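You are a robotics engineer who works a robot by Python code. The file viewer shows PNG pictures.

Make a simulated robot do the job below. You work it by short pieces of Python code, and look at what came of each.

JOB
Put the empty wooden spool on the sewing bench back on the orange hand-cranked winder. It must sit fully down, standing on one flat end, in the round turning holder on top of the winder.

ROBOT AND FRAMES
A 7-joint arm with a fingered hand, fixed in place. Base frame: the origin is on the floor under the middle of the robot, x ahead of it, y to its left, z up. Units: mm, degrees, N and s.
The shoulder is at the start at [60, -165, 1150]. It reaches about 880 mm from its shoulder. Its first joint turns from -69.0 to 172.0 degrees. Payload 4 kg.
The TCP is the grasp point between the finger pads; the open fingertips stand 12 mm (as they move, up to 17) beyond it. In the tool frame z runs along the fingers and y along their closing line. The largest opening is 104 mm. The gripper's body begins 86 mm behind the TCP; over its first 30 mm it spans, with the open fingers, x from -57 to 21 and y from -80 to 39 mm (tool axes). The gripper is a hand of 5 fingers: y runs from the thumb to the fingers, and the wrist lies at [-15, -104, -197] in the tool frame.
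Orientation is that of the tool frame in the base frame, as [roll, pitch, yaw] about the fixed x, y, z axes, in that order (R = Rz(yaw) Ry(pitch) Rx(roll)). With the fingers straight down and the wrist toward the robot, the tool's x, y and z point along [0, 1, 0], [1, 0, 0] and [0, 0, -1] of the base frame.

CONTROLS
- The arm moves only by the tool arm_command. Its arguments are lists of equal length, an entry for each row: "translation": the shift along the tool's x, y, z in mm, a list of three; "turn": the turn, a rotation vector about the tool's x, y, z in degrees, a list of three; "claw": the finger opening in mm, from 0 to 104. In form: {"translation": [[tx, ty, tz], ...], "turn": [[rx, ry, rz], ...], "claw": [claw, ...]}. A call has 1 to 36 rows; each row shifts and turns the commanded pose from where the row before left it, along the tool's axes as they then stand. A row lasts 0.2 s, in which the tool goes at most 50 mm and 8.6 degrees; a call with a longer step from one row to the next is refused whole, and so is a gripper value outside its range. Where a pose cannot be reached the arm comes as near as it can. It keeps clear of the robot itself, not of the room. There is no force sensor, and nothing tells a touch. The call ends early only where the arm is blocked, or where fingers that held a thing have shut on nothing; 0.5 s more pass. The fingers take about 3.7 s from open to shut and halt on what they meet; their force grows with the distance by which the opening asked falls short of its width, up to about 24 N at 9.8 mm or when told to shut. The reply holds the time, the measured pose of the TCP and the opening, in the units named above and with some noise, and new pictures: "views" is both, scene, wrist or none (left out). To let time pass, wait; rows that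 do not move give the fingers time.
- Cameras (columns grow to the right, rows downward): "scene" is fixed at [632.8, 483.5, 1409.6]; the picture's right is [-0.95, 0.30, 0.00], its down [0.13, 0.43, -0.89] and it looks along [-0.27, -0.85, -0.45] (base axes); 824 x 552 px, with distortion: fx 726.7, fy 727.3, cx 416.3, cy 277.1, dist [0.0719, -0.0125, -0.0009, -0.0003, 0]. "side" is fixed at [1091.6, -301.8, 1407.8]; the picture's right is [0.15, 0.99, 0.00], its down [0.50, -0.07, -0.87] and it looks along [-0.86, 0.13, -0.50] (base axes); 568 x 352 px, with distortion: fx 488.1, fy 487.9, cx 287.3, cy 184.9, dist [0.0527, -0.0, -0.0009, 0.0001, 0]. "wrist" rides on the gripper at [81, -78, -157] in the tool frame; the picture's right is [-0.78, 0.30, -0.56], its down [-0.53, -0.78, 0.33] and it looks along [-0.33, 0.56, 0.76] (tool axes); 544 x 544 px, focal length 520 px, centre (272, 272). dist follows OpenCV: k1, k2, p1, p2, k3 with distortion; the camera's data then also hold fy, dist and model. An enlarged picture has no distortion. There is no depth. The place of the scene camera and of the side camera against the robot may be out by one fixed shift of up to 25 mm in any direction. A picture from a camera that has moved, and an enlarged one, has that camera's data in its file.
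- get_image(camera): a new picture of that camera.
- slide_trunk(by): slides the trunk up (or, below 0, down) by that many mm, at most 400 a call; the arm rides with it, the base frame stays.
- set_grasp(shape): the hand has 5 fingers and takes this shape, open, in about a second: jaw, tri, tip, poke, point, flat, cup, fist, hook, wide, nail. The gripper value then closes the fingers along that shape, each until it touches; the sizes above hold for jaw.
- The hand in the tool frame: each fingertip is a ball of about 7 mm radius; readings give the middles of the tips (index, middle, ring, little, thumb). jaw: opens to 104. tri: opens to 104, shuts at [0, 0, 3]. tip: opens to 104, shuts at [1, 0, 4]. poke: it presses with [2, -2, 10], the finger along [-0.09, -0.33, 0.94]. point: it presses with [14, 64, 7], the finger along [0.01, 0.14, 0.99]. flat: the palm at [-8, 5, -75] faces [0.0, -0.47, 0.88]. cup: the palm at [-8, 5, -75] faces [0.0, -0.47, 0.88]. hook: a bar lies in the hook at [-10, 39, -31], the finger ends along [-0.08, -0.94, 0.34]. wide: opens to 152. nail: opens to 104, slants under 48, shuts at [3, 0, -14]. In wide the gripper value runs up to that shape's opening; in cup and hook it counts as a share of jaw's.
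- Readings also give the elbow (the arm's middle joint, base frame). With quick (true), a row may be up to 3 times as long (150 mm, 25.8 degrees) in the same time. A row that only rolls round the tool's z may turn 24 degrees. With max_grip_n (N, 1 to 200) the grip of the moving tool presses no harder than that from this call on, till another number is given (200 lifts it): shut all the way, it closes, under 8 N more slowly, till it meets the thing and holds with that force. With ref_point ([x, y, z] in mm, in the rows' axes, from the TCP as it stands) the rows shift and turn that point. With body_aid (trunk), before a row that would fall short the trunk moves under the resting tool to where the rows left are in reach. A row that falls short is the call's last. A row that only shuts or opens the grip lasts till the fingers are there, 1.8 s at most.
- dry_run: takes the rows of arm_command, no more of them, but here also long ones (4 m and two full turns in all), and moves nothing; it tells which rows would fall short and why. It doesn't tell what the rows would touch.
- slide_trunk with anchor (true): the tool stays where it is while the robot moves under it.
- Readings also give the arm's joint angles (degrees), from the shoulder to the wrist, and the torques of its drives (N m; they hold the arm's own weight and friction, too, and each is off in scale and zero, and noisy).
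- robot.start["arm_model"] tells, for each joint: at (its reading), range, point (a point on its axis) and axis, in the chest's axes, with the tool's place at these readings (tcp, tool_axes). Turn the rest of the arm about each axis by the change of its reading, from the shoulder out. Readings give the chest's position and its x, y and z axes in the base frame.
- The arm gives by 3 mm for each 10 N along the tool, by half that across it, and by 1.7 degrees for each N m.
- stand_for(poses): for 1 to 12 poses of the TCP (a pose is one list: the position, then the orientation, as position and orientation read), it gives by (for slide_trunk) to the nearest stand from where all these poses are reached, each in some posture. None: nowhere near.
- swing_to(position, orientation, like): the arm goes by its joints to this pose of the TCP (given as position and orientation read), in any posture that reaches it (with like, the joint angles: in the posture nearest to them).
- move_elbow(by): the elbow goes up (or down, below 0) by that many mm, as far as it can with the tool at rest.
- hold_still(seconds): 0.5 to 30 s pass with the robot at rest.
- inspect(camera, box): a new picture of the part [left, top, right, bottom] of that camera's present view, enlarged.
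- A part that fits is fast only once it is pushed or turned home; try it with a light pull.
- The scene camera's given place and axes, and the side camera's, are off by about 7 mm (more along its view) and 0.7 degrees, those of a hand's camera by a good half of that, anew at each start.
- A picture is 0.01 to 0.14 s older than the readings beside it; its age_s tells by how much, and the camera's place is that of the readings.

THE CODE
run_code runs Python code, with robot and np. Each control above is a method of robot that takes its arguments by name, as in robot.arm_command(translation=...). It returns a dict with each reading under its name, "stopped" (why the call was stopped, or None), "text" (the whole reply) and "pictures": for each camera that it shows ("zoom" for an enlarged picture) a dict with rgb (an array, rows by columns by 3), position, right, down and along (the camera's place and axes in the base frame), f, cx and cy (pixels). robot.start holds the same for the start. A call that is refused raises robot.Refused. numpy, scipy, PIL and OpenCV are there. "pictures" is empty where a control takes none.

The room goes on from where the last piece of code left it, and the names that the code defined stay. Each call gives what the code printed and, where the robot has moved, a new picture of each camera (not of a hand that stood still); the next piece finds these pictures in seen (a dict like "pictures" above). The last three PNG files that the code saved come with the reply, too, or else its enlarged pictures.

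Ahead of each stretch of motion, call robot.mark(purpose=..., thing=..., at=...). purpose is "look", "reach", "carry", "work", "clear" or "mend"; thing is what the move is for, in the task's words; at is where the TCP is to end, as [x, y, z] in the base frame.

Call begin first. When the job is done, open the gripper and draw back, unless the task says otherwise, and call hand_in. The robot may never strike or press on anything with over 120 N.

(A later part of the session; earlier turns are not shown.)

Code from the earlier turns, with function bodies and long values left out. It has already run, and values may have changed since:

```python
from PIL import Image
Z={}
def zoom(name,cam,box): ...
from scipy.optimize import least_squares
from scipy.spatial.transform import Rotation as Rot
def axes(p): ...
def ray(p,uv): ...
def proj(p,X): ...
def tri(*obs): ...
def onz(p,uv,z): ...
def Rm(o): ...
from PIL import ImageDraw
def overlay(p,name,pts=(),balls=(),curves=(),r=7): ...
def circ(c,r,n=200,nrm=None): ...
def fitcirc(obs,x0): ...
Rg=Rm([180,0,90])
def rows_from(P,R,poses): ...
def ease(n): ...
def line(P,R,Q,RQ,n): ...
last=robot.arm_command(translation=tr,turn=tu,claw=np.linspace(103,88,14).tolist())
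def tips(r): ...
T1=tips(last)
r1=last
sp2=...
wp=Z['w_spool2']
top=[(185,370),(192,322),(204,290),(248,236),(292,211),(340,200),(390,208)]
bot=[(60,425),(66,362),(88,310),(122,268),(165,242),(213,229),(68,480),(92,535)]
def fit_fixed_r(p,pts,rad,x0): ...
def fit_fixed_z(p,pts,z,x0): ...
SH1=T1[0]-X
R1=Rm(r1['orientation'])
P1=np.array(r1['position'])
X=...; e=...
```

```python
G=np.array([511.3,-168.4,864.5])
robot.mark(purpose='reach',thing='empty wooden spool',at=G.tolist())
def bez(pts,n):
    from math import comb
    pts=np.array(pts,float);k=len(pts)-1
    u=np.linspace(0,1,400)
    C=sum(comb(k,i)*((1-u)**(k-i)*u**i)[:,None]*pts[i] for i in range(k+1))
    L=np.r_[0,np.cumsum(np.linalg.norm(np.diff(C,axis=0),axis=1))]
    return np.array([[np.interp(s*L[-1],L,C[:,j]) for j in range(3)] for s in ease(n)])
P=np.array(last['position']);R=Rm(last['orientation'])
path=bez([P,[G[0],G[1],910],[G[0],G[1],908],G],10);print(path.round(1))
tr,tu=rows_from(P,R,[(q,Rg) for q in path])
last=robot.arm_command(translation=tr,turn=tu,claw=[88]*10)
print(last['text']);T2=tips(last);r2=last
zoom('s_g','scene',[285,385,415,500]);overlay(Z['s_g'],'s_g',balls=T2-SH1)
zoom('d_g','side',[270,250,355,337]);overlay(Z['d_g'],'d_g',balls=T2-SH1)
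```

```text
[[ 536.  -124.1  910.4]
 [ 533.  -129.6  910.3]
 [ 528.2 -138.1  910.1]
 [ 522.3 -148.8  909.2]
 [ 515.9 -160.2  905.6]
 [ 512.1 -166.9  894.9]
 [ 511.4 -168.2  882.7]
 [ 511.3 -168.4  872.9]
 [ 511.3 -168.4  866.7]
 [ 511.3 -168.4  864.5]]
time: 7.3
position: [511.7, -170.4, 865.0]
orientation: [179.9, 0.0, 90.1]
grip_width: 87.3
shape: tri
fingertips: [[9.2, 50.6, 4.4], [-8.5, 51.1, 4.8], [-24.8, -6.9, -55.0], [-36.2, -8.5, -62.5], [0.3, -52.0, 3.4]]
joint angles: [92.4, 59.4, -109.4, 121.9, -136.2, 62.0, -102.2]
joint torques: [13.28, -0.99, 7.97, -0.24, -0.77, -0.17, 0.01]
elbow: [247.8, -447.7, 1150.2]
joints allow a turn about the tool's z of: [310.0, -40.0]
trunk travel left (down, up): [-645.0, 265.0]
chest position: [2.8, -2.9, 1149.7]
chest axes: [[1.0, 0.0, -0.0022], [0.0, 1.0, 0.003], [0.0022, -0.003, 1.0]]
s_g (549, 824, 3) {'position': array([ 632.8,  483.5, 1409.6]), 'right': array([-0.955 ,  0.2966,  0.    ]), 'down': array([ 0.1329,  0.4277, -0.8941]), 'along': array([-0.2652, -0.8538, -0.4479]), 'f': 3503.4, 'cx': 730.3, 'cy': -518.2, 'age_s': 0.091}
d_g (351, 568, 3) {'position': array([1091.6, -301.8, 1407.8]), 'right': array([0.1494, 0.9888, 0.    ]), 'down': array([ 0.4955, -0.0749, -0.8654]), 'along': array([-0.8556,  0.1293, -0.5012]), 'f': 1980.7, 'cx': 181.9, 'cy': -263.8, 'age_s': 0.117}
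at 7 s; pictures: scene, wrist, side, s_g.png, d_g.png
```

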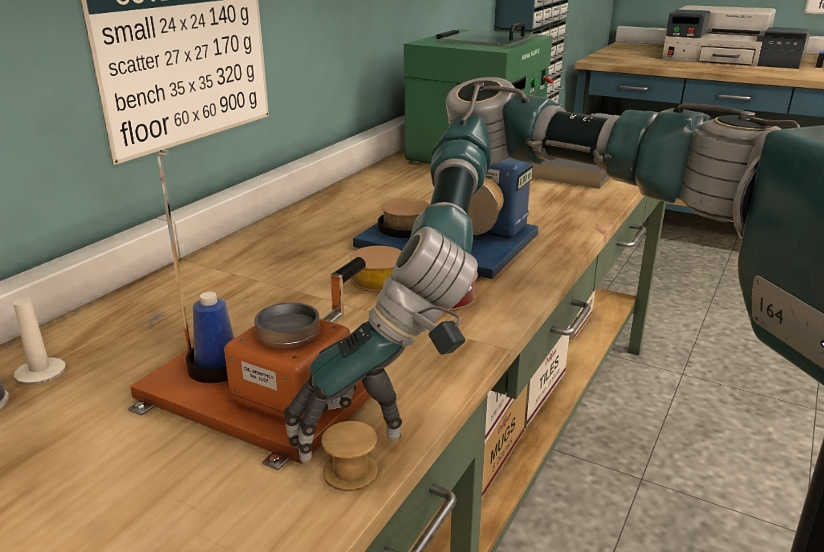

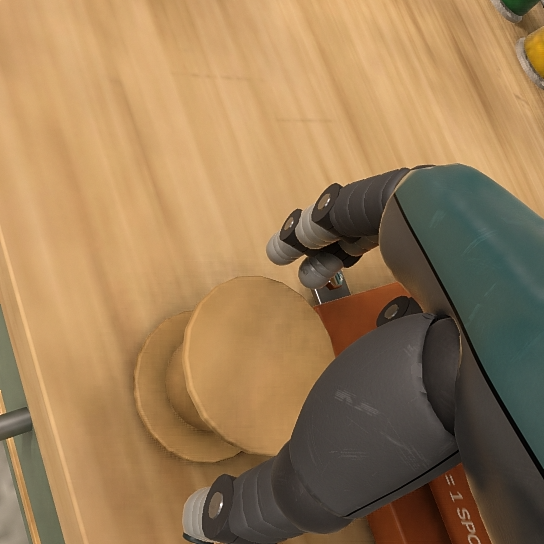

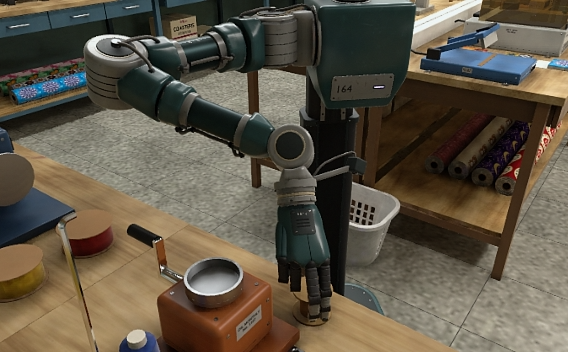

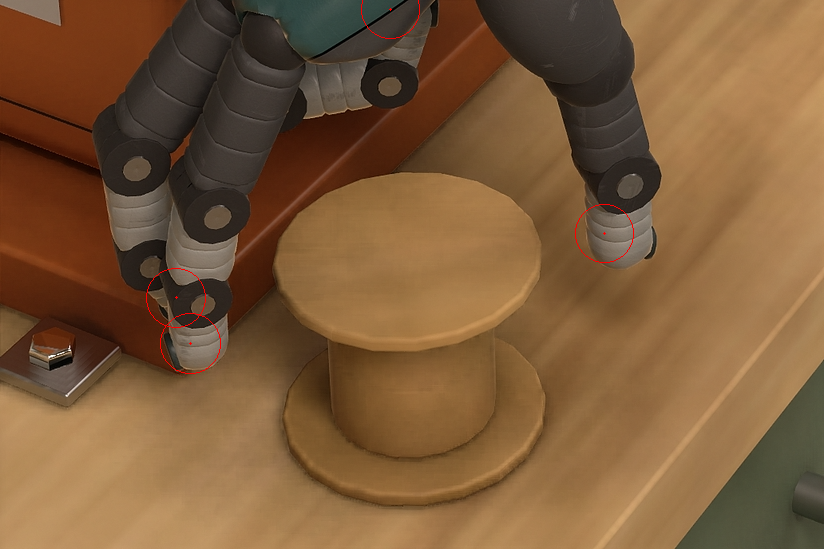

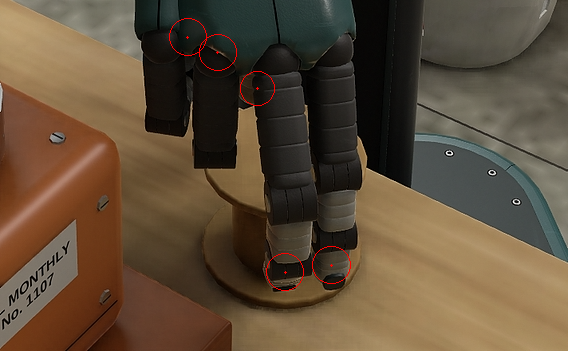

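```python
X,e=tri((Z['s_g'],(199,343)),(Z['d_g'],(333,268)));print('index',X,e,T2[0]-X)
zoom('w_g','wrist',[120,250,350,480])
top=np.array([511.3,-168.2,868])
overlay(Z['w_g'],'w_g',curves=[circ(top,32,400),circ(top-[0,0,48],32,400)],balls=T2)
```

```text
index [ 561.9 -165.   863. ] [1.2, 1.2] [ 0.39146828  3.88831287 -2.31167968]
w_g (544, 544, 3) {'position': array([ 433.8,  -88.2, 1022.4]), 'right': array([ 0.2944, -0.7755,  0.5585]), 'down': array([-0.7763, -0.5349, -0.3335]), 'along': array([ 0.5574, -0.3355, -0.7595]), 'f': 1230.9, 'cx': 359.5, 'cy': 52.0, 'age_s': 0.086}
at 7 s; pictures: w_g.png
```

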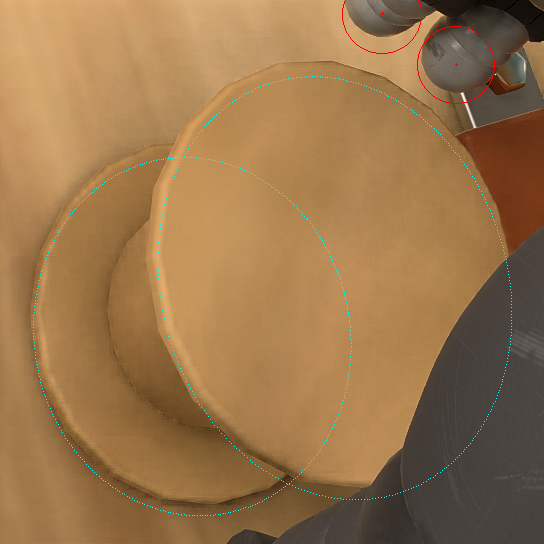

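```python
last=robot.arm_command(translation=[[2,0,0],[0,0,0]],turn=[[0,0,0]]*2,claw=[80,0],max_grip_n=7)
print(last['text']);T3=tips(last);r3=last
zoom('s_g3','scene',[285,385,415,500])
zoom('d_g3','side',[270,250,355,337])
zoom('w_g3','wrist',[120,250,350,480]);
```

```text
time: 10.2
position: [512.3, -168.0, 863.3]
orientation: [179.9, 0.0, 90.1]
grip_width: 45.9
shape: tri
fingertips: [[8.3, 30.2, 2.8], [-7.4, 23.9, 4.4], [-25.5, -6.9, -60.6], [-35.8, -6.9, -66.3], [0.0, -35.0, 3.6]]
joint angles: [92.3, 59.0, -109.3, 121.8, -136.3, 62.1, -101.9]
joint torques: [13.81, -0.6, 8.07, -0.08, -0.66, -0.12, 0.01]
elbow: [248.9, -446.4, 1151.0]
joints allow a turn about the tool's z of: [310.0, -40.0]
trunk travel left (down, up): [-645.0, 265.0]
chest position: [2.9, -2.9, 1149.7]
chest axes: [[1.0, 0.0, -0.0023], [0.0, 1.0, 0.003], [0.0023, -0.003, 1.0]]
s_g3 (549, 824, 3) {'position': array([ 632.8,  483.5, 1409.6]), 'right': array([-0.955 ,  0.2966,  0.    ]), 'down': array([ 0.1329,  0.4277, -0.8941]), 'along': array([-0.2652, -0.8538, -0.4479]), 'f': 3503.4, 'cx': 730.3, 'cy': -518.2, 'age_s': 0.091}
d_g3 (351, 568, 3) {'position': array([1091.6, -301.8, 1407.8]), 'right': array([0.1494, 0.9888, 0.    ]), 'down': array([ 0.4955, -0.0749, -0.8654]), 'along': array([-0.8556,  0.1293, -0.5012]), 'f': 1980.7, 'cx': 181.9, 'cy': -263.8, 'age_s': 0.084}
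w_g3 (544, 544, 3) {'position': array([ 433.9,  -85.8, 1022.9]), 'right': array([ 0.2966, -0.7757,  0.557 ]), 'down': array([-0.7748, -0.5365, -0.3345]), 'along': array([ 0.5584, -0.3323, -0.7601]), 'f': 1230.9, 'cx': 359.5, 'cy': 52.0, 'age_s': 0.086}
at 10 s; pictures: scene, wrist, side, s_g3.png, d_g3.png, w_g3.png
```

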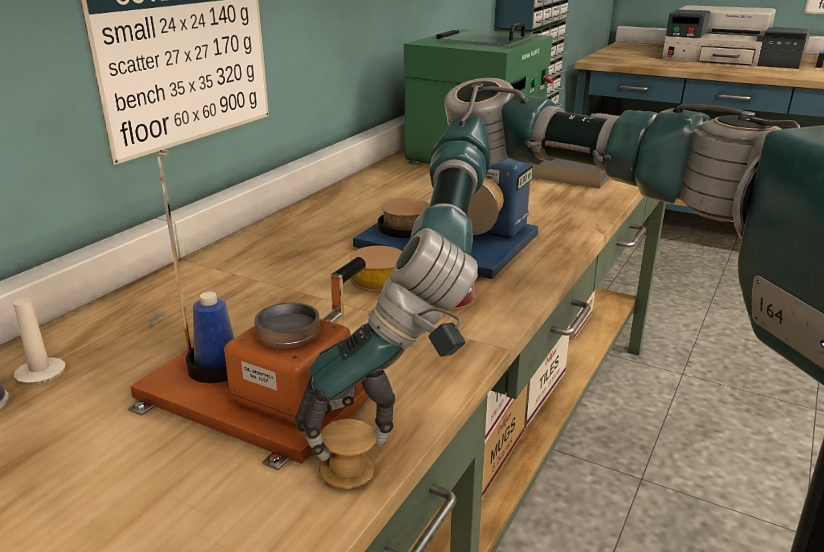

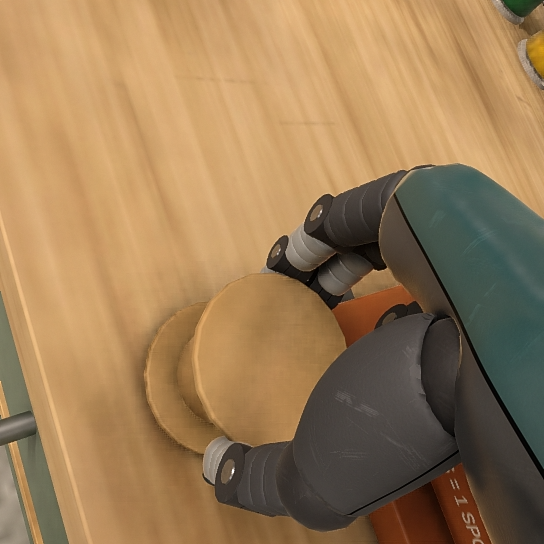

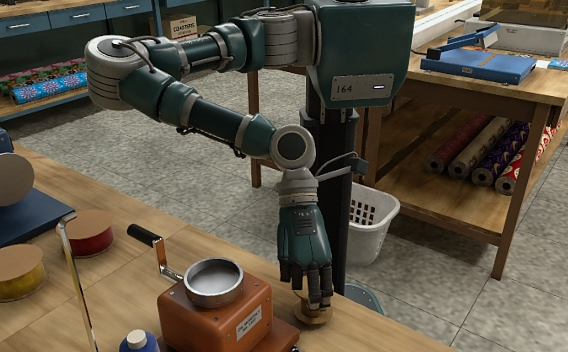

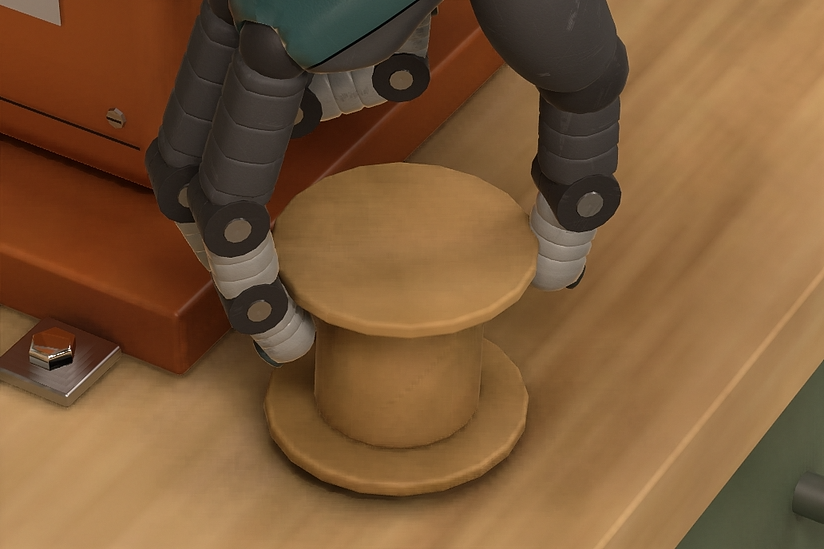

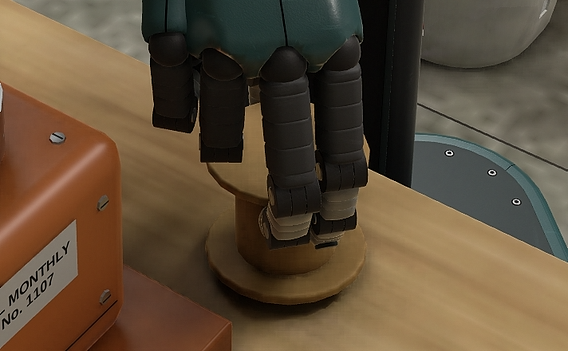

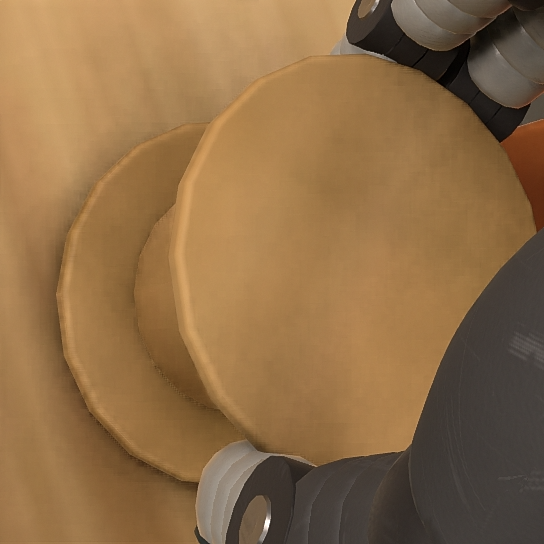

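```python
from scipy.ndimage import map_coordinates,gaussian_filter
def spool_R(x): return Rot.from_rotvec([x[3],x[4],0],degrees=True).as_matrix()
def sil(p,x,which,rad,H,t,ang):
    # silhouette points of a flange with outward image normals at the angles ang
    R=spool_R(x);z0=0 if which==0 else -H+t
    C=np.vstack([circ([0,0,z0],rad,360),circ([0,0,z0-t],rad,360)])@R.T+x[:3]
    uv=proj(p,C);N=np.c_[np.cos(ang),np.sin(ang)]
    s=uv@N.T;return uv[s.argmax(0)],N,s.max(0)
def edges(p,pts,N,w):
    im=gaussian_filter(p['rgb'].astype(float),(1,1,0));o=np.arange(-w,w+.01,.5);out=[]
    for q,n in zip(pts,N):
        tt=np.array([-n[1],n[0]]);prof=0
        for k in(-2,0,2):
            s=q+o[:,None]*n+k*tt
            prof=prof+np.stack([map_coordinates(im[...,c],[s[:,1],s[:,0]],order=1,mode='nearest') for c in range(3)],1)
        g=np.linalg.norm(np.gradient(prof,axis=0),axis=1);out.append(q+o[g.argmax()]*n)
    return np.array(out)
ANG=np.radians(np.arange(0,360,1.))
def sdist(p,x,which,pts,dims,off=(0,0)):
    _,N,h=sil(p,x,which,*dims,ANG)
    return ((np.array(pts,float)-off)@N.T-h).max(1)
def show(p,name,x,dims,off=(0,0),pts=()):
    im=Image.fromarray(p['rgb']).copy();d=ImageDraw.Draw(im)
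    for w in(0,1):
        uv,_,_=sil(p,x,w,*dims,ANG[::2])
        for u,v in uv+off:d.point([u,v],fill=(0,255,255))
    for u,v in pts:d.ellipse([u-1.5,v-1.5,u+1.5,v+1.5],fill=(255,0,0))
    im.save(name+'.png')
obsA={'s':(Z['s_g'],[(273,268),(541,255),(410,172),(400,351),(320,198),(492,190),(310,327),(500,324)],[(282,415),(546,410),(412,505),(320,479),(510,473)]),
 'd':(Z['d_spool2'],[(190,127),(380,130),(283,63),(285,196),(220,78),(345,76)],[(188,232),(374,232),(282,301),(215,281),(345,283)]),
 'w':(Z['w_g'],[(147,258),(315,61),(192,118),(240,77),(430,104),(498,207),(160,340),(212,424),(290,474),(350,487)],[(32,305),(50,232),(105,163),(165,144),(45,385),(105,470),(200,503)])}
obsB={'s':(Z['s_g3'],[(405,162),(400,337),(537,240),(315,184),(480,180),(315,318),(495,313),(275,235)],[(264,405),(529,398),(398,495),(300,467),(490,466)]),
 'd':(Z['d_g3'],[(208,165),(232,194),(260,205),(369,152)],[(205,250),(366,248),(287,304),(235,289),(340,290)]),
 'w':(Z['w_g3'],[(170,255),(335,55),(209,123),(256,80),(447,90),(503,148),(532,210),(181,335),(218,410),(262,451)],[(57,295),(68,232),(122,157),(185,125),(63,355),(90,413),(140,462),(190,481)])}
xA=np.array([511.3,-168.2,868,0,0])
def rA(v):
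    return np.concatenate([sdist(o[0],xA,w,o[1+w],v[:3],v[3+2*i:5+2*i]) for i,o in enumerate(obsA.values()) for w in(0,1)])
ra=least_squares(rA,[32,50,3,0,0,0,0,0,0],diff_step=None,x_scale=1.);print(ra.x.round(1),ra.fun.std())
dims=ra.x[:3];OFF={k:ra.x[3+2*i:5+2*i]/obsA[k][0]['f'] for i,k in enumerate(obsA)}
def fitspool(obs,x0,OFF):
    f=lambda x:np.concatenate([sdist(o[0],x,w,o[1+w],dims,OFF[k]*o[0]['f']) for k,o in obs.items() for w in(0,1) if len(o[1+w])])
    r=least_squares(f,x0,loss='soft_l1',f_scale=1.5);return r.x,r.fun
xB,fb=fitspool(obsB,xA+[0,0,0,.1,.1],OFF);print(xB.round(1),fb.std())
print(fitspool({k:obsB[k] for k in 'sd'},xB,OFF)[0].round(1))
for k,o in obsB.items():show(o[0],'fit_'+k,xB,dims,OFF[k]*o[0]['f'],o[1]+o[2])
```

```text
[ 32.3  47.9   1.9   2.9 -24.9 -13.9  -8.   -1.6 -15.1] 2.3476964494254937
[ 511.9 -167.3  872.    -0.    -4.2] 2.5334471530918834
[ 512.4 -167.9  872.1    0.9   -4.4]
at 10 s; pictures: fit_s.png, fit_d.png, fit_w.png
```

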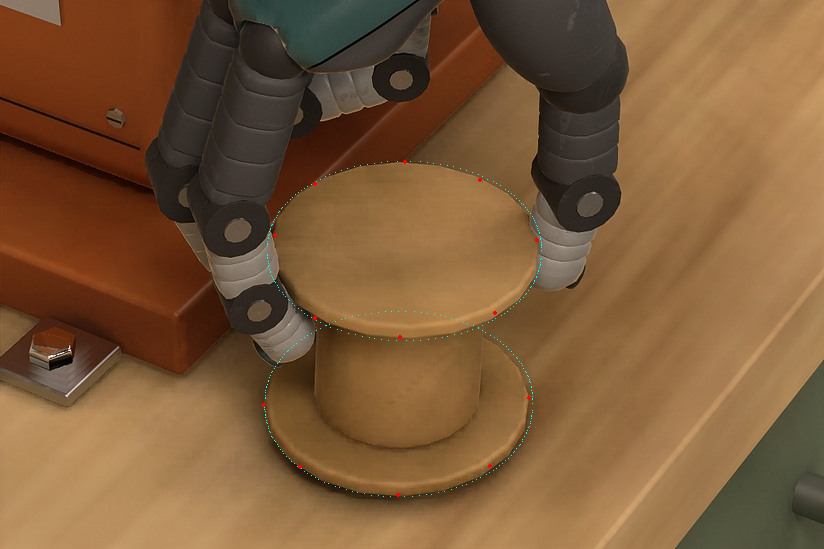

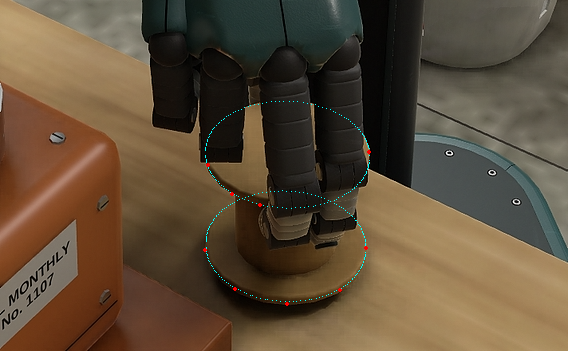

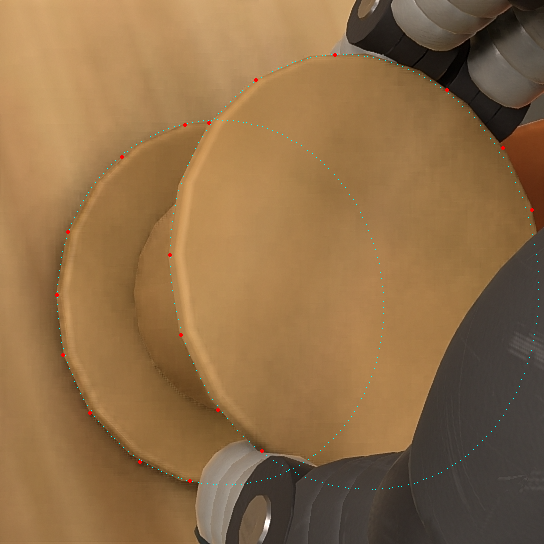

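```python
P=np.array(last['position']);R=Rm(last['orientation'])
RsB=spool_R(xB);H=dims[1]
top_t=R.T@(xB[:3]-P);bot_t=R.T@(xB[:3]+RsB@[0,0,-H]-P);print(top_t,bot_t)
Rp=Rot.from_rotvec([-0.2,4.3,0],degrees=True).as_matrix()@R
HC=np.array([553.8,-320.6,950.5])
hov=HC+[0,0,14]-Rp@bot_t;print(hov)
n=16
path=bez([P,P+[0,0,120],P+[0,0,185],hov+[-12,45,28],hov],n)
rv=Rot.from_matrix(R.T@Rp).as_rotvec()
poses=[(q,R@Rot.from_rotvec(rv*s).as_matrix()) for q,s in zip(path,ease(n))]
Rw=Rot.from_euler('z',44,degrees=True).as_matrix()
for q,Rq in poses:
    C=circ(q+Rq@bot_t,33,72);L=(C-HC)@Rw
    dbox=np.linalg.norm(np.maximum(np.c_[abs(L[:,:2])-56,C[:,2]-929],0),axis=1).min()
    dcup=np.linalg.norm(np.maximum(np.c_[np.hypot(L[:,0],L[:,1])-41,L[:,2]],0),axis=1).min()
    print(q.round(),round(dbox),round(dcup))
tr,tu=rows_from(P,R,poses)
print(robot.dry_run(translation=tr,turn=tu,claw=[0]*n)['text'])
```

```text
[ 0.70991887 -0.3521502  -8.67171731] [ 0.69165173  3.06132623 39.10632464]
[ 553.61226556 -321.16033939 1003.72761149]
[ 512. -168.  866.] 51 84
[ 512. -168.  874.] 51 84
[ 512. -168.  888.] 51 84
[ 512. -168.  905.] 51 84
[ 513. -169.  927.] 50 83
[ 513. -172.  952.] 48 80
[ 515. -178.  978.] 42 74
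[ 519. -192. 1002.] 44 61
[ 525. -214. 1018.] 51 47
[ 531. -239. 1024.] 56 36
[ 538. -263. 1023.] 55 34
[ 544. -284. 1019.] 51 30
[ 548. -300. 1014.] 46 24
[ 551. -312. 1009.] 41 19
[ 553. -319. 1005.] 37 15
[ 554. -321. 1004.] 36 14
every row is in reach
fingertips at the last pose, as now bent (base frame): [[583.0, -313.0, 998.0], [577.0, -329.0, 999.0], [551.0, -345.0, 1065.0], [552.0, -356.0, 1071.0], [518.0, -321.0, 1004.0]]
at 10 s; pictures: scene, wrist, side
```

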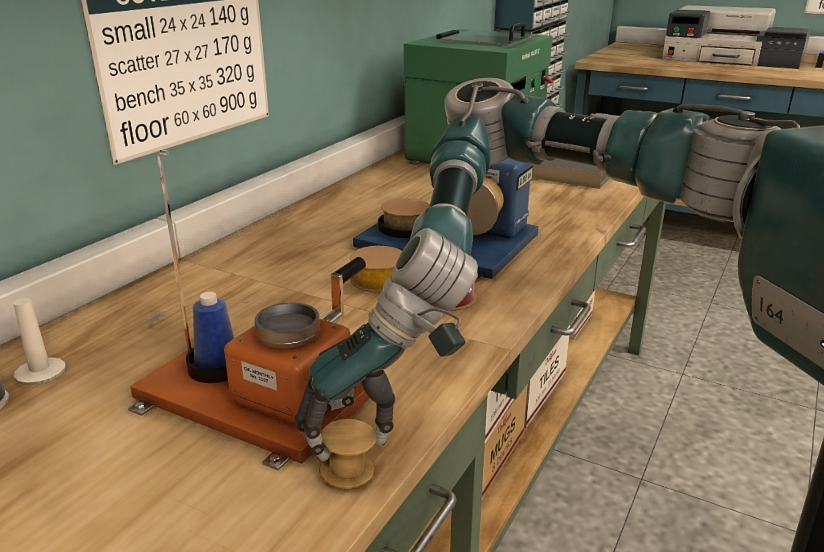

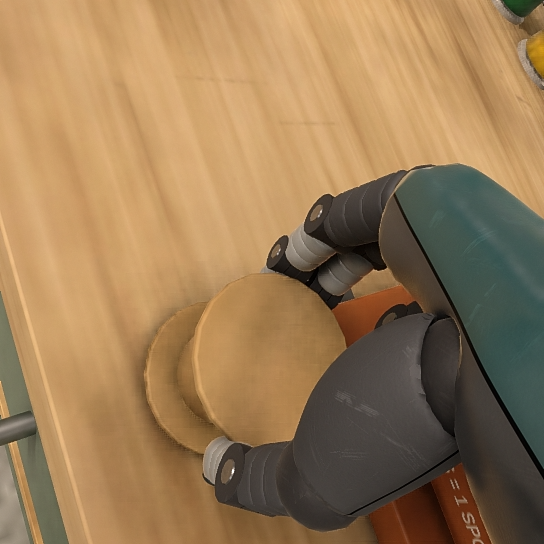

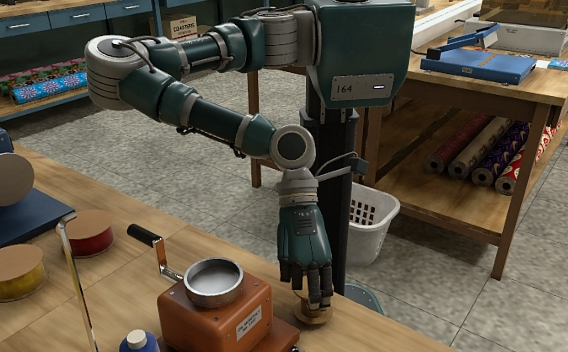

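```python
robot.mark(purpose='carry',thing='empty wooden spool',at=[553.6,-321.2,976])
last=robot.arm_command(translation=tr,turn=tu,claw=[0]*n)
print(last['text']);r4=last
zoom('s_4','scene',[225,235,355,360])
zoom('d_4','side',[170,220,260,315])
zoom('w_4','wrist',[90,250,360,520]);
```

```text
time: 13.8
position: [553.9, -322.1, 1003.9]
orientation: [-175.7, 0.5, 90.2]
grip_width: 46.4
shape: tri
fingertips: [[8.3, 29.8, 2.8], [-7.4, 23.9, 4.4], [-24.8, -5.2, -66.1], [-37.2, -6.0, -70.3], [0.0, -35.0, 3.6]]
joint angles: [107.3, 71.8, -100.7, 103.7, -101.9, 66.9, -145.5]
joint torques: [12.82, -3.41, 8.87, -1.64, -0.25, -0.55, -0.01]
elbow: [179.9, -481.1, 1185.0]
joints allow a turn about the tool's z of: [160.0, -10.0]
trunk travel left (down, up): [-645.0, 265.0]
chest position: [2.1, -4.4, 1151.3]
chest axes: [[1.0, 0.0, -0.0022], [0.0, 1.0, 0.0036], [0.0022, -0.0036, 1.0]]
s_4 (549, 824, 3) {'position': array([ 632.8,  483.5, 1409.6]), 'right': array([-0.955 ,  0.2966,  0.    ]), 'down': array([ 0.1329,  0.4277, -0.8941]), 'along': array([-0.2652, -0.8538, -0.4479]), 'f': 3198.1, 'cx': 965.5, 'cy': 185.0, 'age_s': 0.095}
d_4 (351, 568, 3) {'position': array([1091.6, -301.8, 1407.8]), 'right': array([0.1494, 0.9888, 0.    ]), 'down': array([ 0.4955, -0.0749, -0.8654]), 'along': array([-0.8556,  0.1293, -0.5012]), 'f': 1808.6, 'cx': 550.9, 'cy': -129.9, 'age_s': 0.088}
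w_4 (544, 544, 3) {'position': array([ 487.3, -240.4, 1166.7]), 'right': array([ 0.3393, -0.772 ,  0.5374]), 'down': array([-0.7988, -0.5381, -0.2688]), 'along': array([ 0.4967, -0.3381, -0.7993]), 'f': 1048.6, 'cx': 366.7, 'cy': 44.3, 'age_s': 0.09}
at 14 s; pictures: scene, wrist, side, s_4.png, d_4.png, w_4.png
```

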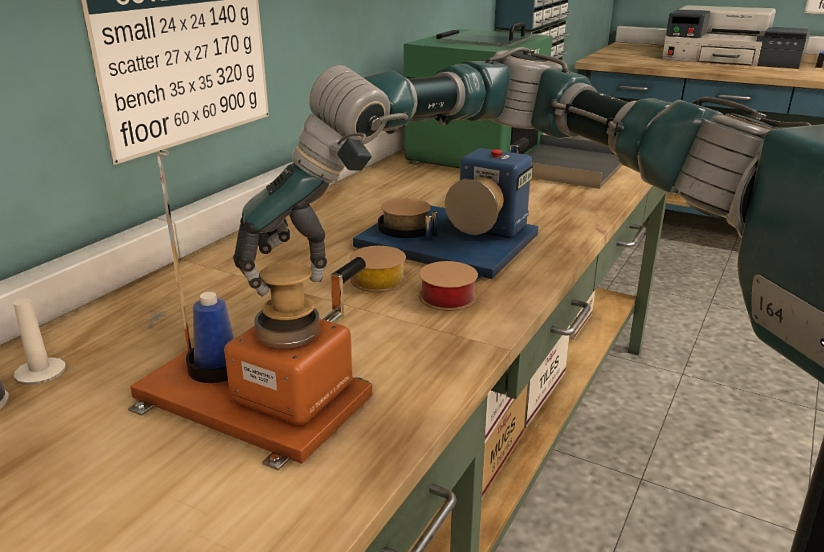

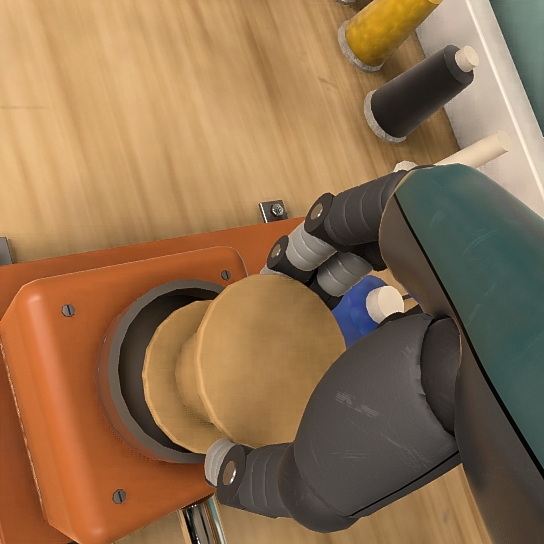

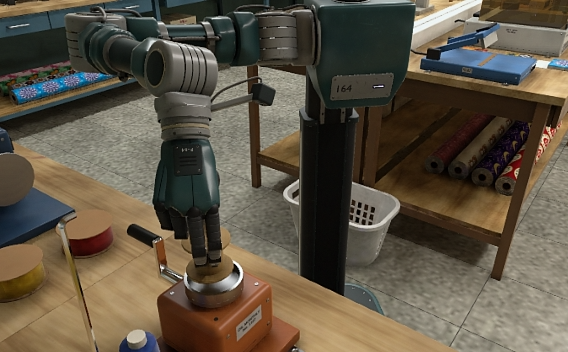

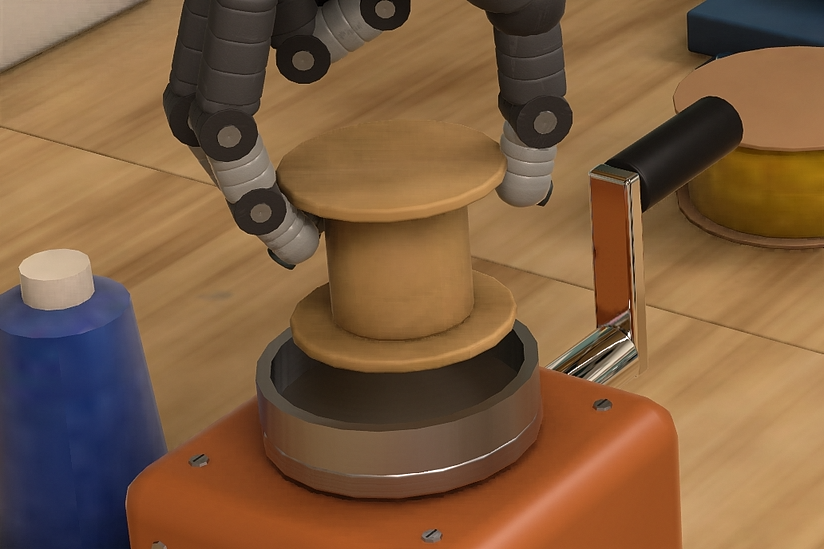

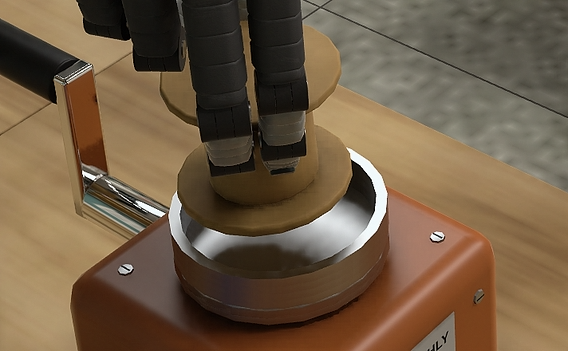

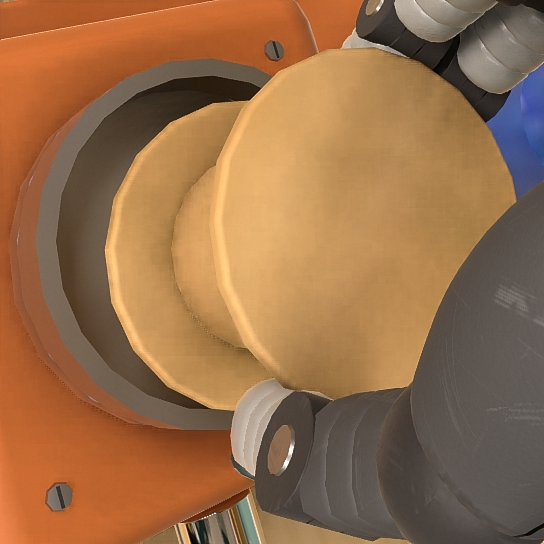

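```python
def cdist(p,c,rad,pts,off):
    uv=proj(p,circ(c,rad,360));N=np.c_[np.cos(ANG),np.sin(ANG)];h=(uv@N.T).max(0)
    return ((np.array(pts,float)-off)@N.T-h).max(1)
hobs={'s':(Z['s_4'],[(256,370),(538,352),(385,431),(283,410),(500,402),(288,328),(520,322)],[(271,371),(524,354),(385,423),(300,408),(490,396)]),
'd':(Z['d_4'],[(169,216),(388,200),(274,280),(196,261),(360,248),(353,150)],[(180,215),(376,200),(274,272),(205,256),(350,245)]),
'w':(Z['w_4'],[(37,250),(42,196),(66,140),(110,91),(166,61),(222,59),(50,312),(85,372),(135,415),(185,429)],[(56,247),(62,195),(86,143),(121,104),(172,79),(218,76),(67,298),(95,350),(140,391),(190,408)])}
def rH(v):
    return np.concatenate([cdist(o[0],HC,v[w],o[1+w],v[2+2*i:4+2*i]) for i,o in enumerate(hobs.values()) for w in(0,1)])
rh=least_squares(rH,[40,36,0,0,0,0,0,0]);print(rh.x.round(1),rh.fun.std())
OFH={k:rh.x[2+2*i:4+2*i]/hobs[k][0]['f'] for i,k in enumerate(hobs)}
print({k:(OFH[k]*1000).round(1) for k in OFH},{k:(OFF[k]*1000).round(1) for k in OFF})
obsC={'s':(Z['s_4'],[(278,175),(507,163),(395,119),(385,222),(320,132),(470,130),(310,211),(470,204)],[(290,323),(516,308),(400,372),(325,361),(485,350),(310,290),(492,277)]),
'd':(Z['d_4'],[(160,82),(341,65),(322,33),(178,115),(325,101)],[(177,182),(352,167),(260,236),(205,224),(325,212),(335,137)]),
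'w':(Z['w_4'],[(211,220),(355,48),(246,104),(283,69),(445,77),(493,130),(516,190),(220,290),(250,350),(285,384)],[(106,253),(113,199),(160,130),(213,102),(112,304),(133,351),(173,390),(218,410)])}
xC,fc=fitspool(obsC,np.r_[HC+[0,0,62],.1,.1],OFH);print(xC.round(1),fc.std(),'bottom-HC',(xC[:3]+spool_R(xC)@[0,0,-H]-HC).round(1))
for ks in('sd','sw','dw'):
    x=fitspool({k:obsC[k] for k in ks},xC,OFH)[0];print(ks,x.round(1),(x[:3]+spool_R(x)@[0,0,-H]-HC).round(1))
for k,o in obsC.items():show(o[0],'fit_'+k,xC,dims,OFH[k]*o[0]['f'],o[1]+o[2]+hobs[k][1]+hobs[k][2])
```

```text
[ 40.3  36.2   3.6 -23.  -11.4  -8.8  -4.7 -26.1] 1.5661585220749588
{'s': array([ 1.1, -7.2]), 'd': array([-6.3, -4.9]), 'w': array([ -4.5, -24.9])} {'s': array([ 0.8, -7.1]), 'd': array([-6. , -3.5]), 'w': array([ -1.3, -12.3])}
[ 5.5130e+02 -3.2530e+02  1.0101e+03  1.4000e+00  5.0000e-01] 3.1971665140692793 bottom-HC [-3.  -3.5 11.7]
sd [ 549.4 -325.9 1009.2    1.8   -1.5] [-3.2 -3.7 10.8]
sw [ 5.5150e+02 -3.2540e+02  1.0096e+03  1.5000e+00  7.0000e-01] [-2.8 -3.5 11.2]
dw [ 5.5120e+02 -3.2500e+02  1.0112e+03  1.1000e+00  7.0000e-01] [-3.2 -3.5 12.9]
at 14 s; pictures: fit_s.png, fit_d.png, fit_w.png
```

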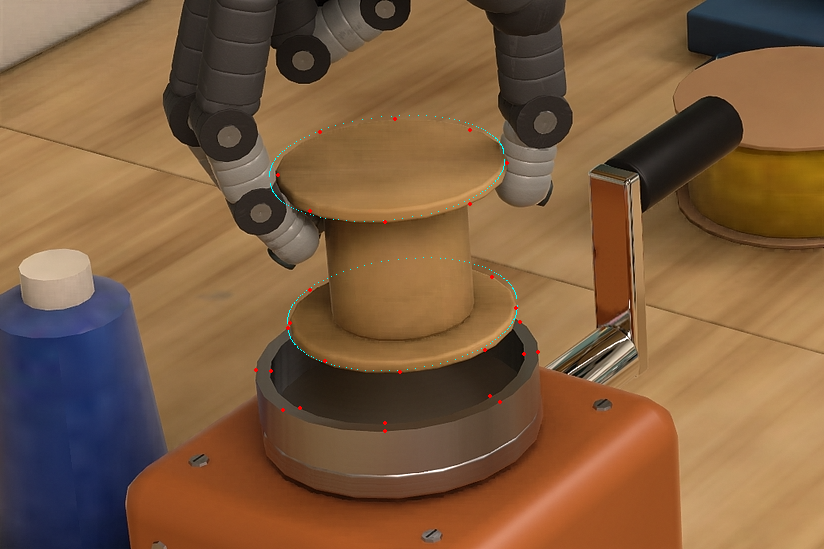

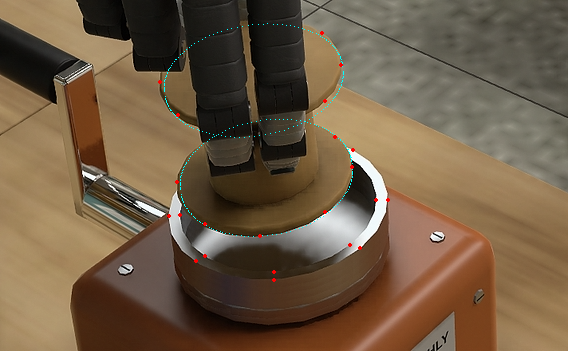

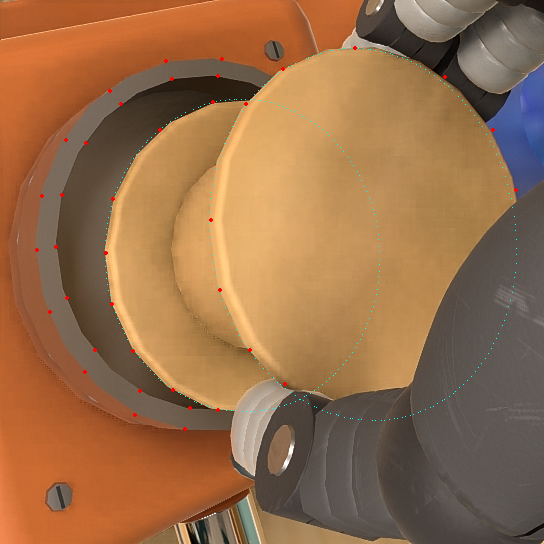

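```python
P=np.array(last['position']);R=Rm(last['orientation'])
B=P+R@bot_t
steps=[(0.45,1.5),(0.9,4),(1,8),(1,12.5),(1,17),(1,21),(1,24),(1,26)]
poses=[]
for s,dz in steps:
    Rq=Rot.from_rotvec([-1.1*s,0,0],degrees=True).as_matrix()@R
    poses.append((B+[3.0*s,3.5*s,-dz]-Rq@bot_t,Rq))
robot.mark(purpose='carry',thing='empty wooden spool',at=poses[-1][0].round(1).tolist())
tr,tu=rows_from(P,R,poses)
last=robot.arm_command(translation=tr,turn=tu,claw=[0]*len(tr))
print(poses[-1][0]);print(last['text']);r5=last
zoom('s_5','scene',[225,235,355,360])
zoom('d_5','side',[170,220,260,315])
zoom('w_5','wrist',[90,250,360,520]);
```

```text
[ 556.9        -317.8468137   977.89948442]
time: 15.7
position: [558.3, -318.2, 978.9]
orientation: [-175.8, 1.6, 90.1]
grip_width: 45.1
shape: tri
fingertips: [[10.3, 29.5, 3.3], [-9.8, 22.8, 2.4], [-25.1, -4.2, -65.5], [-37.2, -6.0, -70.3], [0.8, -34.0, 2.8]]
joint angles: [107.0, 70.8, -104.5, 104.5, -104.8, 63.9, -142.8]
joint torques: [12.43, -4.18, 8.65, -1.23, -0.26, -0.46, -0.03]
elbow: [184.6, -479.1, 1184.4]
joints allow a turn about the tool's z of: [180.0, -20.0]
trunk travel left (down, up): [-645.0, 265.0]
chest position: [2.9, -3.6, 1148.7]
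chest axes: [[1.0, 0.0, -0.0021], [0.0, 1.0, 0.0036], [0.0021, -0.0036, 1.0]]
s_5 (549, 824, 3) {'position': array([ 632.8,  483.5, 1409.6]), 'right': array([-0.955 ,  0.2966,  0.    ]), 'down': array([ 0.1329,  0.4277, -0.8941]), 'along': array([-0.2652, -0.8538, -0.4479]), 'f': 3198.1, 'cx': 965.5, 'cy': 185.0, 'age_s': 0.089}
d_5 (351, 568, 3) {'position': array([1091.6, -301.8, 1407.8]), 'right': array([0.1494, 0.9888, 0.    ]), 'down': array([ 0.4955, -0.0749, -0.8654]), 'along': array([-0.8556,  0.1293, -0.5012]), 'f': 1808.6, 'cx': 550.9, 'cy': -129.9, 'age_s': 0.115}
w_5 (544, 544, 3) {'position': array([ 490.5, -232. , 1139.9]), 'right': array([ 0.3369, -0.7617,  0.5535]), 'down': array([-0.7979, -0.543 , -0.2617]), 'along': array([ 0.4999, -0.3535, -0.7907]), 'f': 1048.6, 'cx': 366.7, 'cy': 44.3, 'age_s': 0.117}
at 16 s; pictures: scene, wrist, side, s_5.png, d_5.png, w_5.png
```

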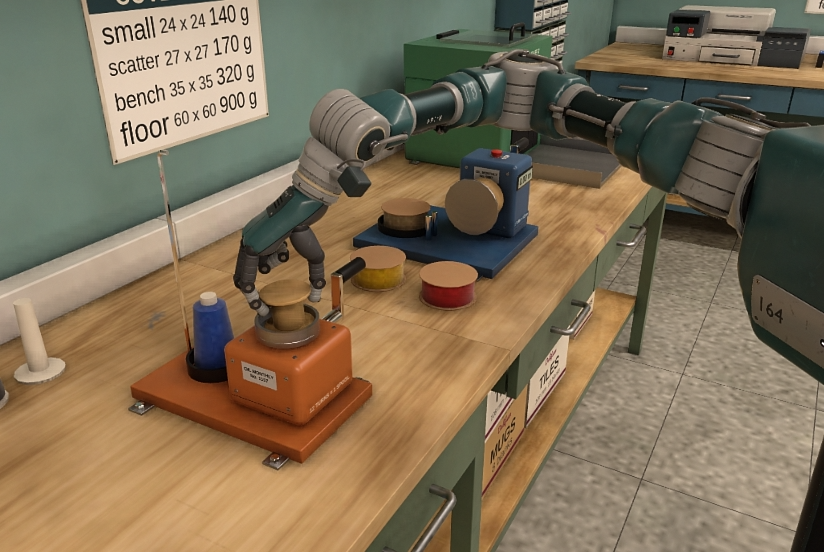

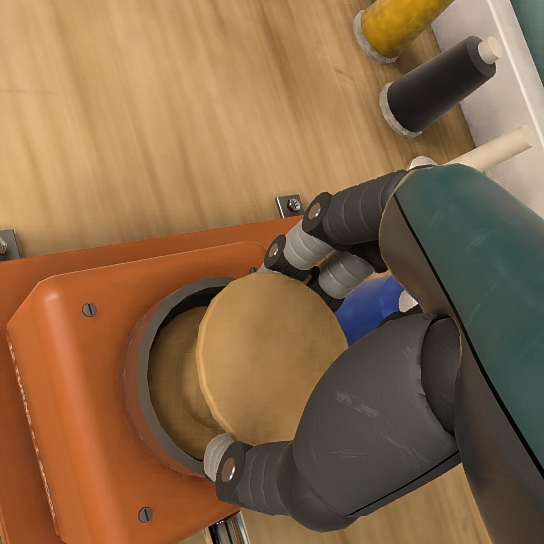

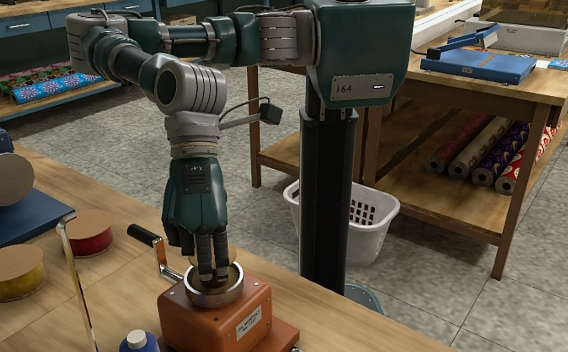

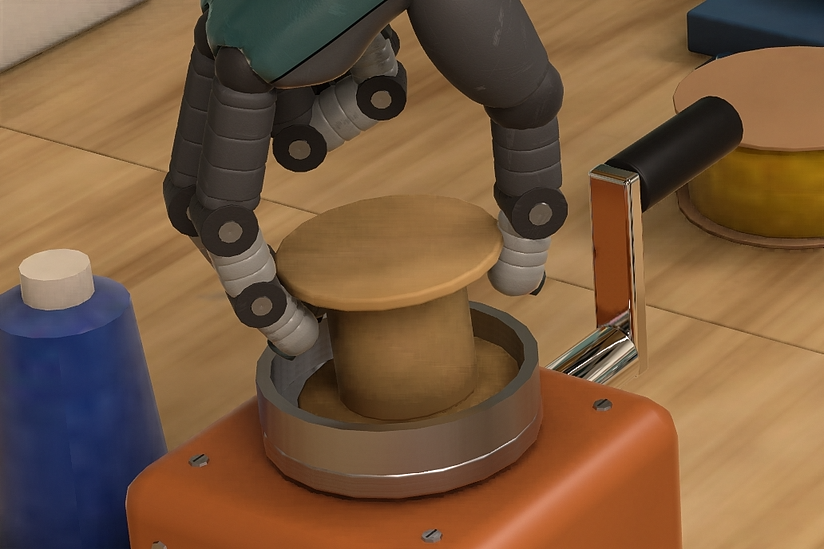

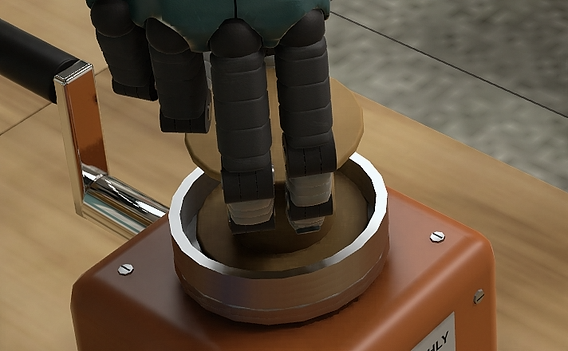

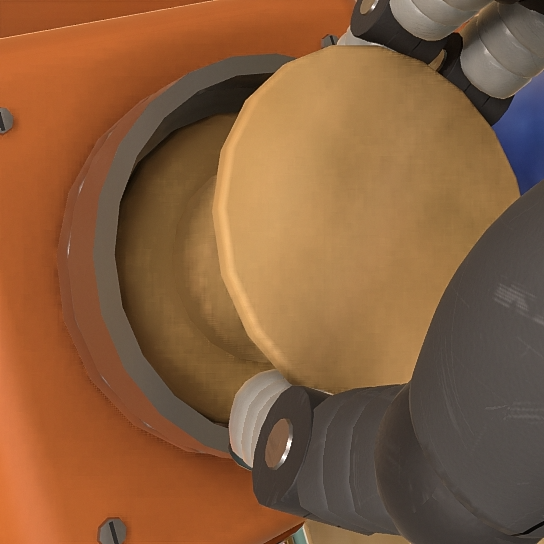

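```python
obsD={'s':(Z['s_5'],[(276,262),(502,240),(400,195),(370,311),(320,213),(465,204),(305,301),(465,286)],[(299,400),(330,360),(490,341),(516,362)]),
'd':(Z['d_5'],[(184,135),(364,120),(340,83),(205,172),(350,155)],[(197,225),(367,210),(213,192),(345,177)])}
xD,fd=fitspool(obsD,np.r_[HC+[0,0,35],.1,.1],OFH);print(xD.round(1).tolist(),fd.std(),'bottom-HC',(xD[:3]+spool_R(xD)@[0,0,-H]-HC).round(1))
for k,o in obsD.items():show(o[0],'fit_'+k,xD,dims,OFH[k]*o[0]['f'],o[1]+o[2])
# depth of the empty cup from the first picture
p=Z['s_hold']
for d in (0,12,13,14,15,16):
    uv=proj(p,circ(HC-[0,0,d],36.2,360))+OFH['s']*p['f'];print(d,uv[:,1].min().round(1))
Image.fromarray(p['rgb'][120:300,230:570]).resize((1020,540)).save('cup.png')
```

```text
[553.0, -319.7, 986.7, 0.3, 2.5] 2.2253067788242733 bottom-HC [ -2.8   1.1 -11.6]
0 137.5
12 177.7
13 181.0
14 184.4
15 187.7
16 191.0
at 16 s; pictures: fit_s.png, fit_d.png, cup.png
```

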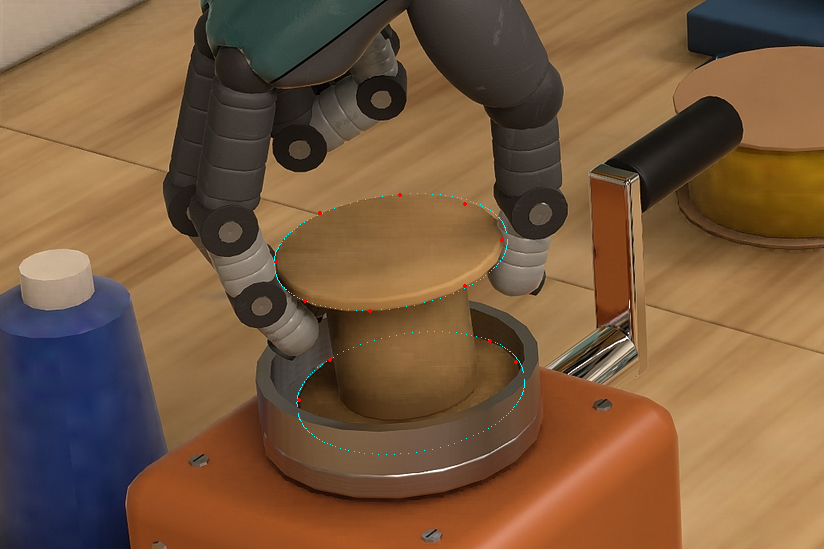

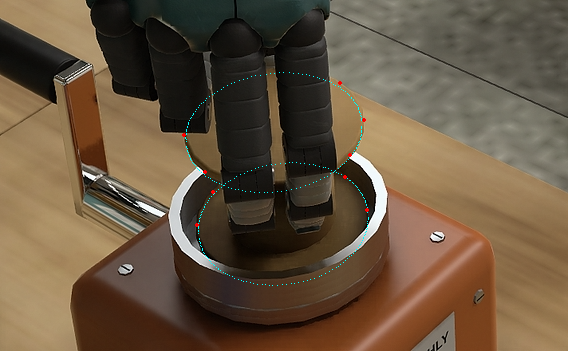

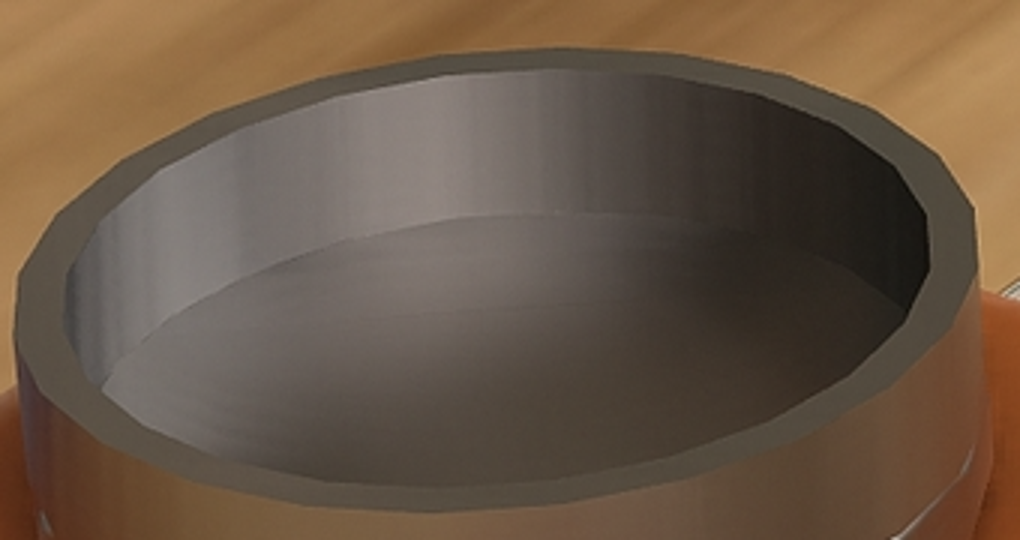

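```python
robot.mark(purpose='clear',thing='empty wooden spool',at=[505,-265,1100])
last=robot.arm_command(translation=[[0,0,0]]*3,turn=[[0,0,0]]*3,claw=[56,70,92])
print(last['text']);r6=last
zoom('s_6','scene',[225,235,355,360])
zoom('d_6','side',[170,220,260,315])
zoom('w_6','wrist',[90,250,360,520]);
```

```text
time: 18.4
position: [557.8, -317.7, 978.7]
orientation: [-175.8, 1.6, 90.1]
grip_width: 90.5
shape: tri
fingertips: [[9.1, 53.2, 4.7], [-9.0, 53.3, 4.1], [-25.4, -6.5, -56.3], [-36.8, -8.1, -61.4], [-1.1, -53.5, 2.5]]
joint angles: [107.0, 70.9, -104.5, 104.7, -104.9, 63.9, -142.7]
joint torques: [13.07, -3.13, 9.2, -1.19, -0.35, -0.48, -0.06]
elbow: [186.3, -478.2, 1184.1]
joints allow a turn about the tool's z of: [180.0, -20.0]
trunk travel left (down, up): [-645.0, 265.0]
chest position: [2.9, -3.6, 1148.7]
chest axes: [[1.0, 0.0, -0.0021], [0.0, 1.0, 0.0036], [0.0021, -0.0036, 1.0]]
s_6 (549, 824, 3) {'position': array([ 632.8,  483.5, 1409.6]), 'right': array([-0.955 ,  0.2966,  0.    ]), 'down': array([ 0.1329,  0.4277, -0.8941]), 'along': array([-0.2652, -0.8538, -0.4479]), 'f': 3198.1, 'cx': 965.5, 'cy': 185.0, 'age_s': 0.112}
d_6 (351, 568, 3) {'position': array([1091.6, -301.8, 1407.8]), 'right': array([0.1494, 0.9888, 0.    ]), 'down': array([ 0.4955, -0.0749, -0.8654]), 'along': array([-0.8556,  0.1293, -0.5012]), 'f': 1808.6, 'cx': 550.9, 'cy': -129.9, 'age_s': 0.105}
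w_6 (544, 544, 3) {'position': array([ 490. , -231.6, 1139.7]), 'right': array([ 0.3373, -0.7618,  0.5532]), 'down': array([-0.7981, -0.543 , -0.2613]), 'along': array([ 0.4994, -0.3534, -0.791 ]), 'f': 1048.6, 'cx': 366.7, 'cy': 44.3, 'age_s': 0.107}
at 18 s; pictures: scene, wrist, side, s_6.png, d_6.png, w_6.png
```

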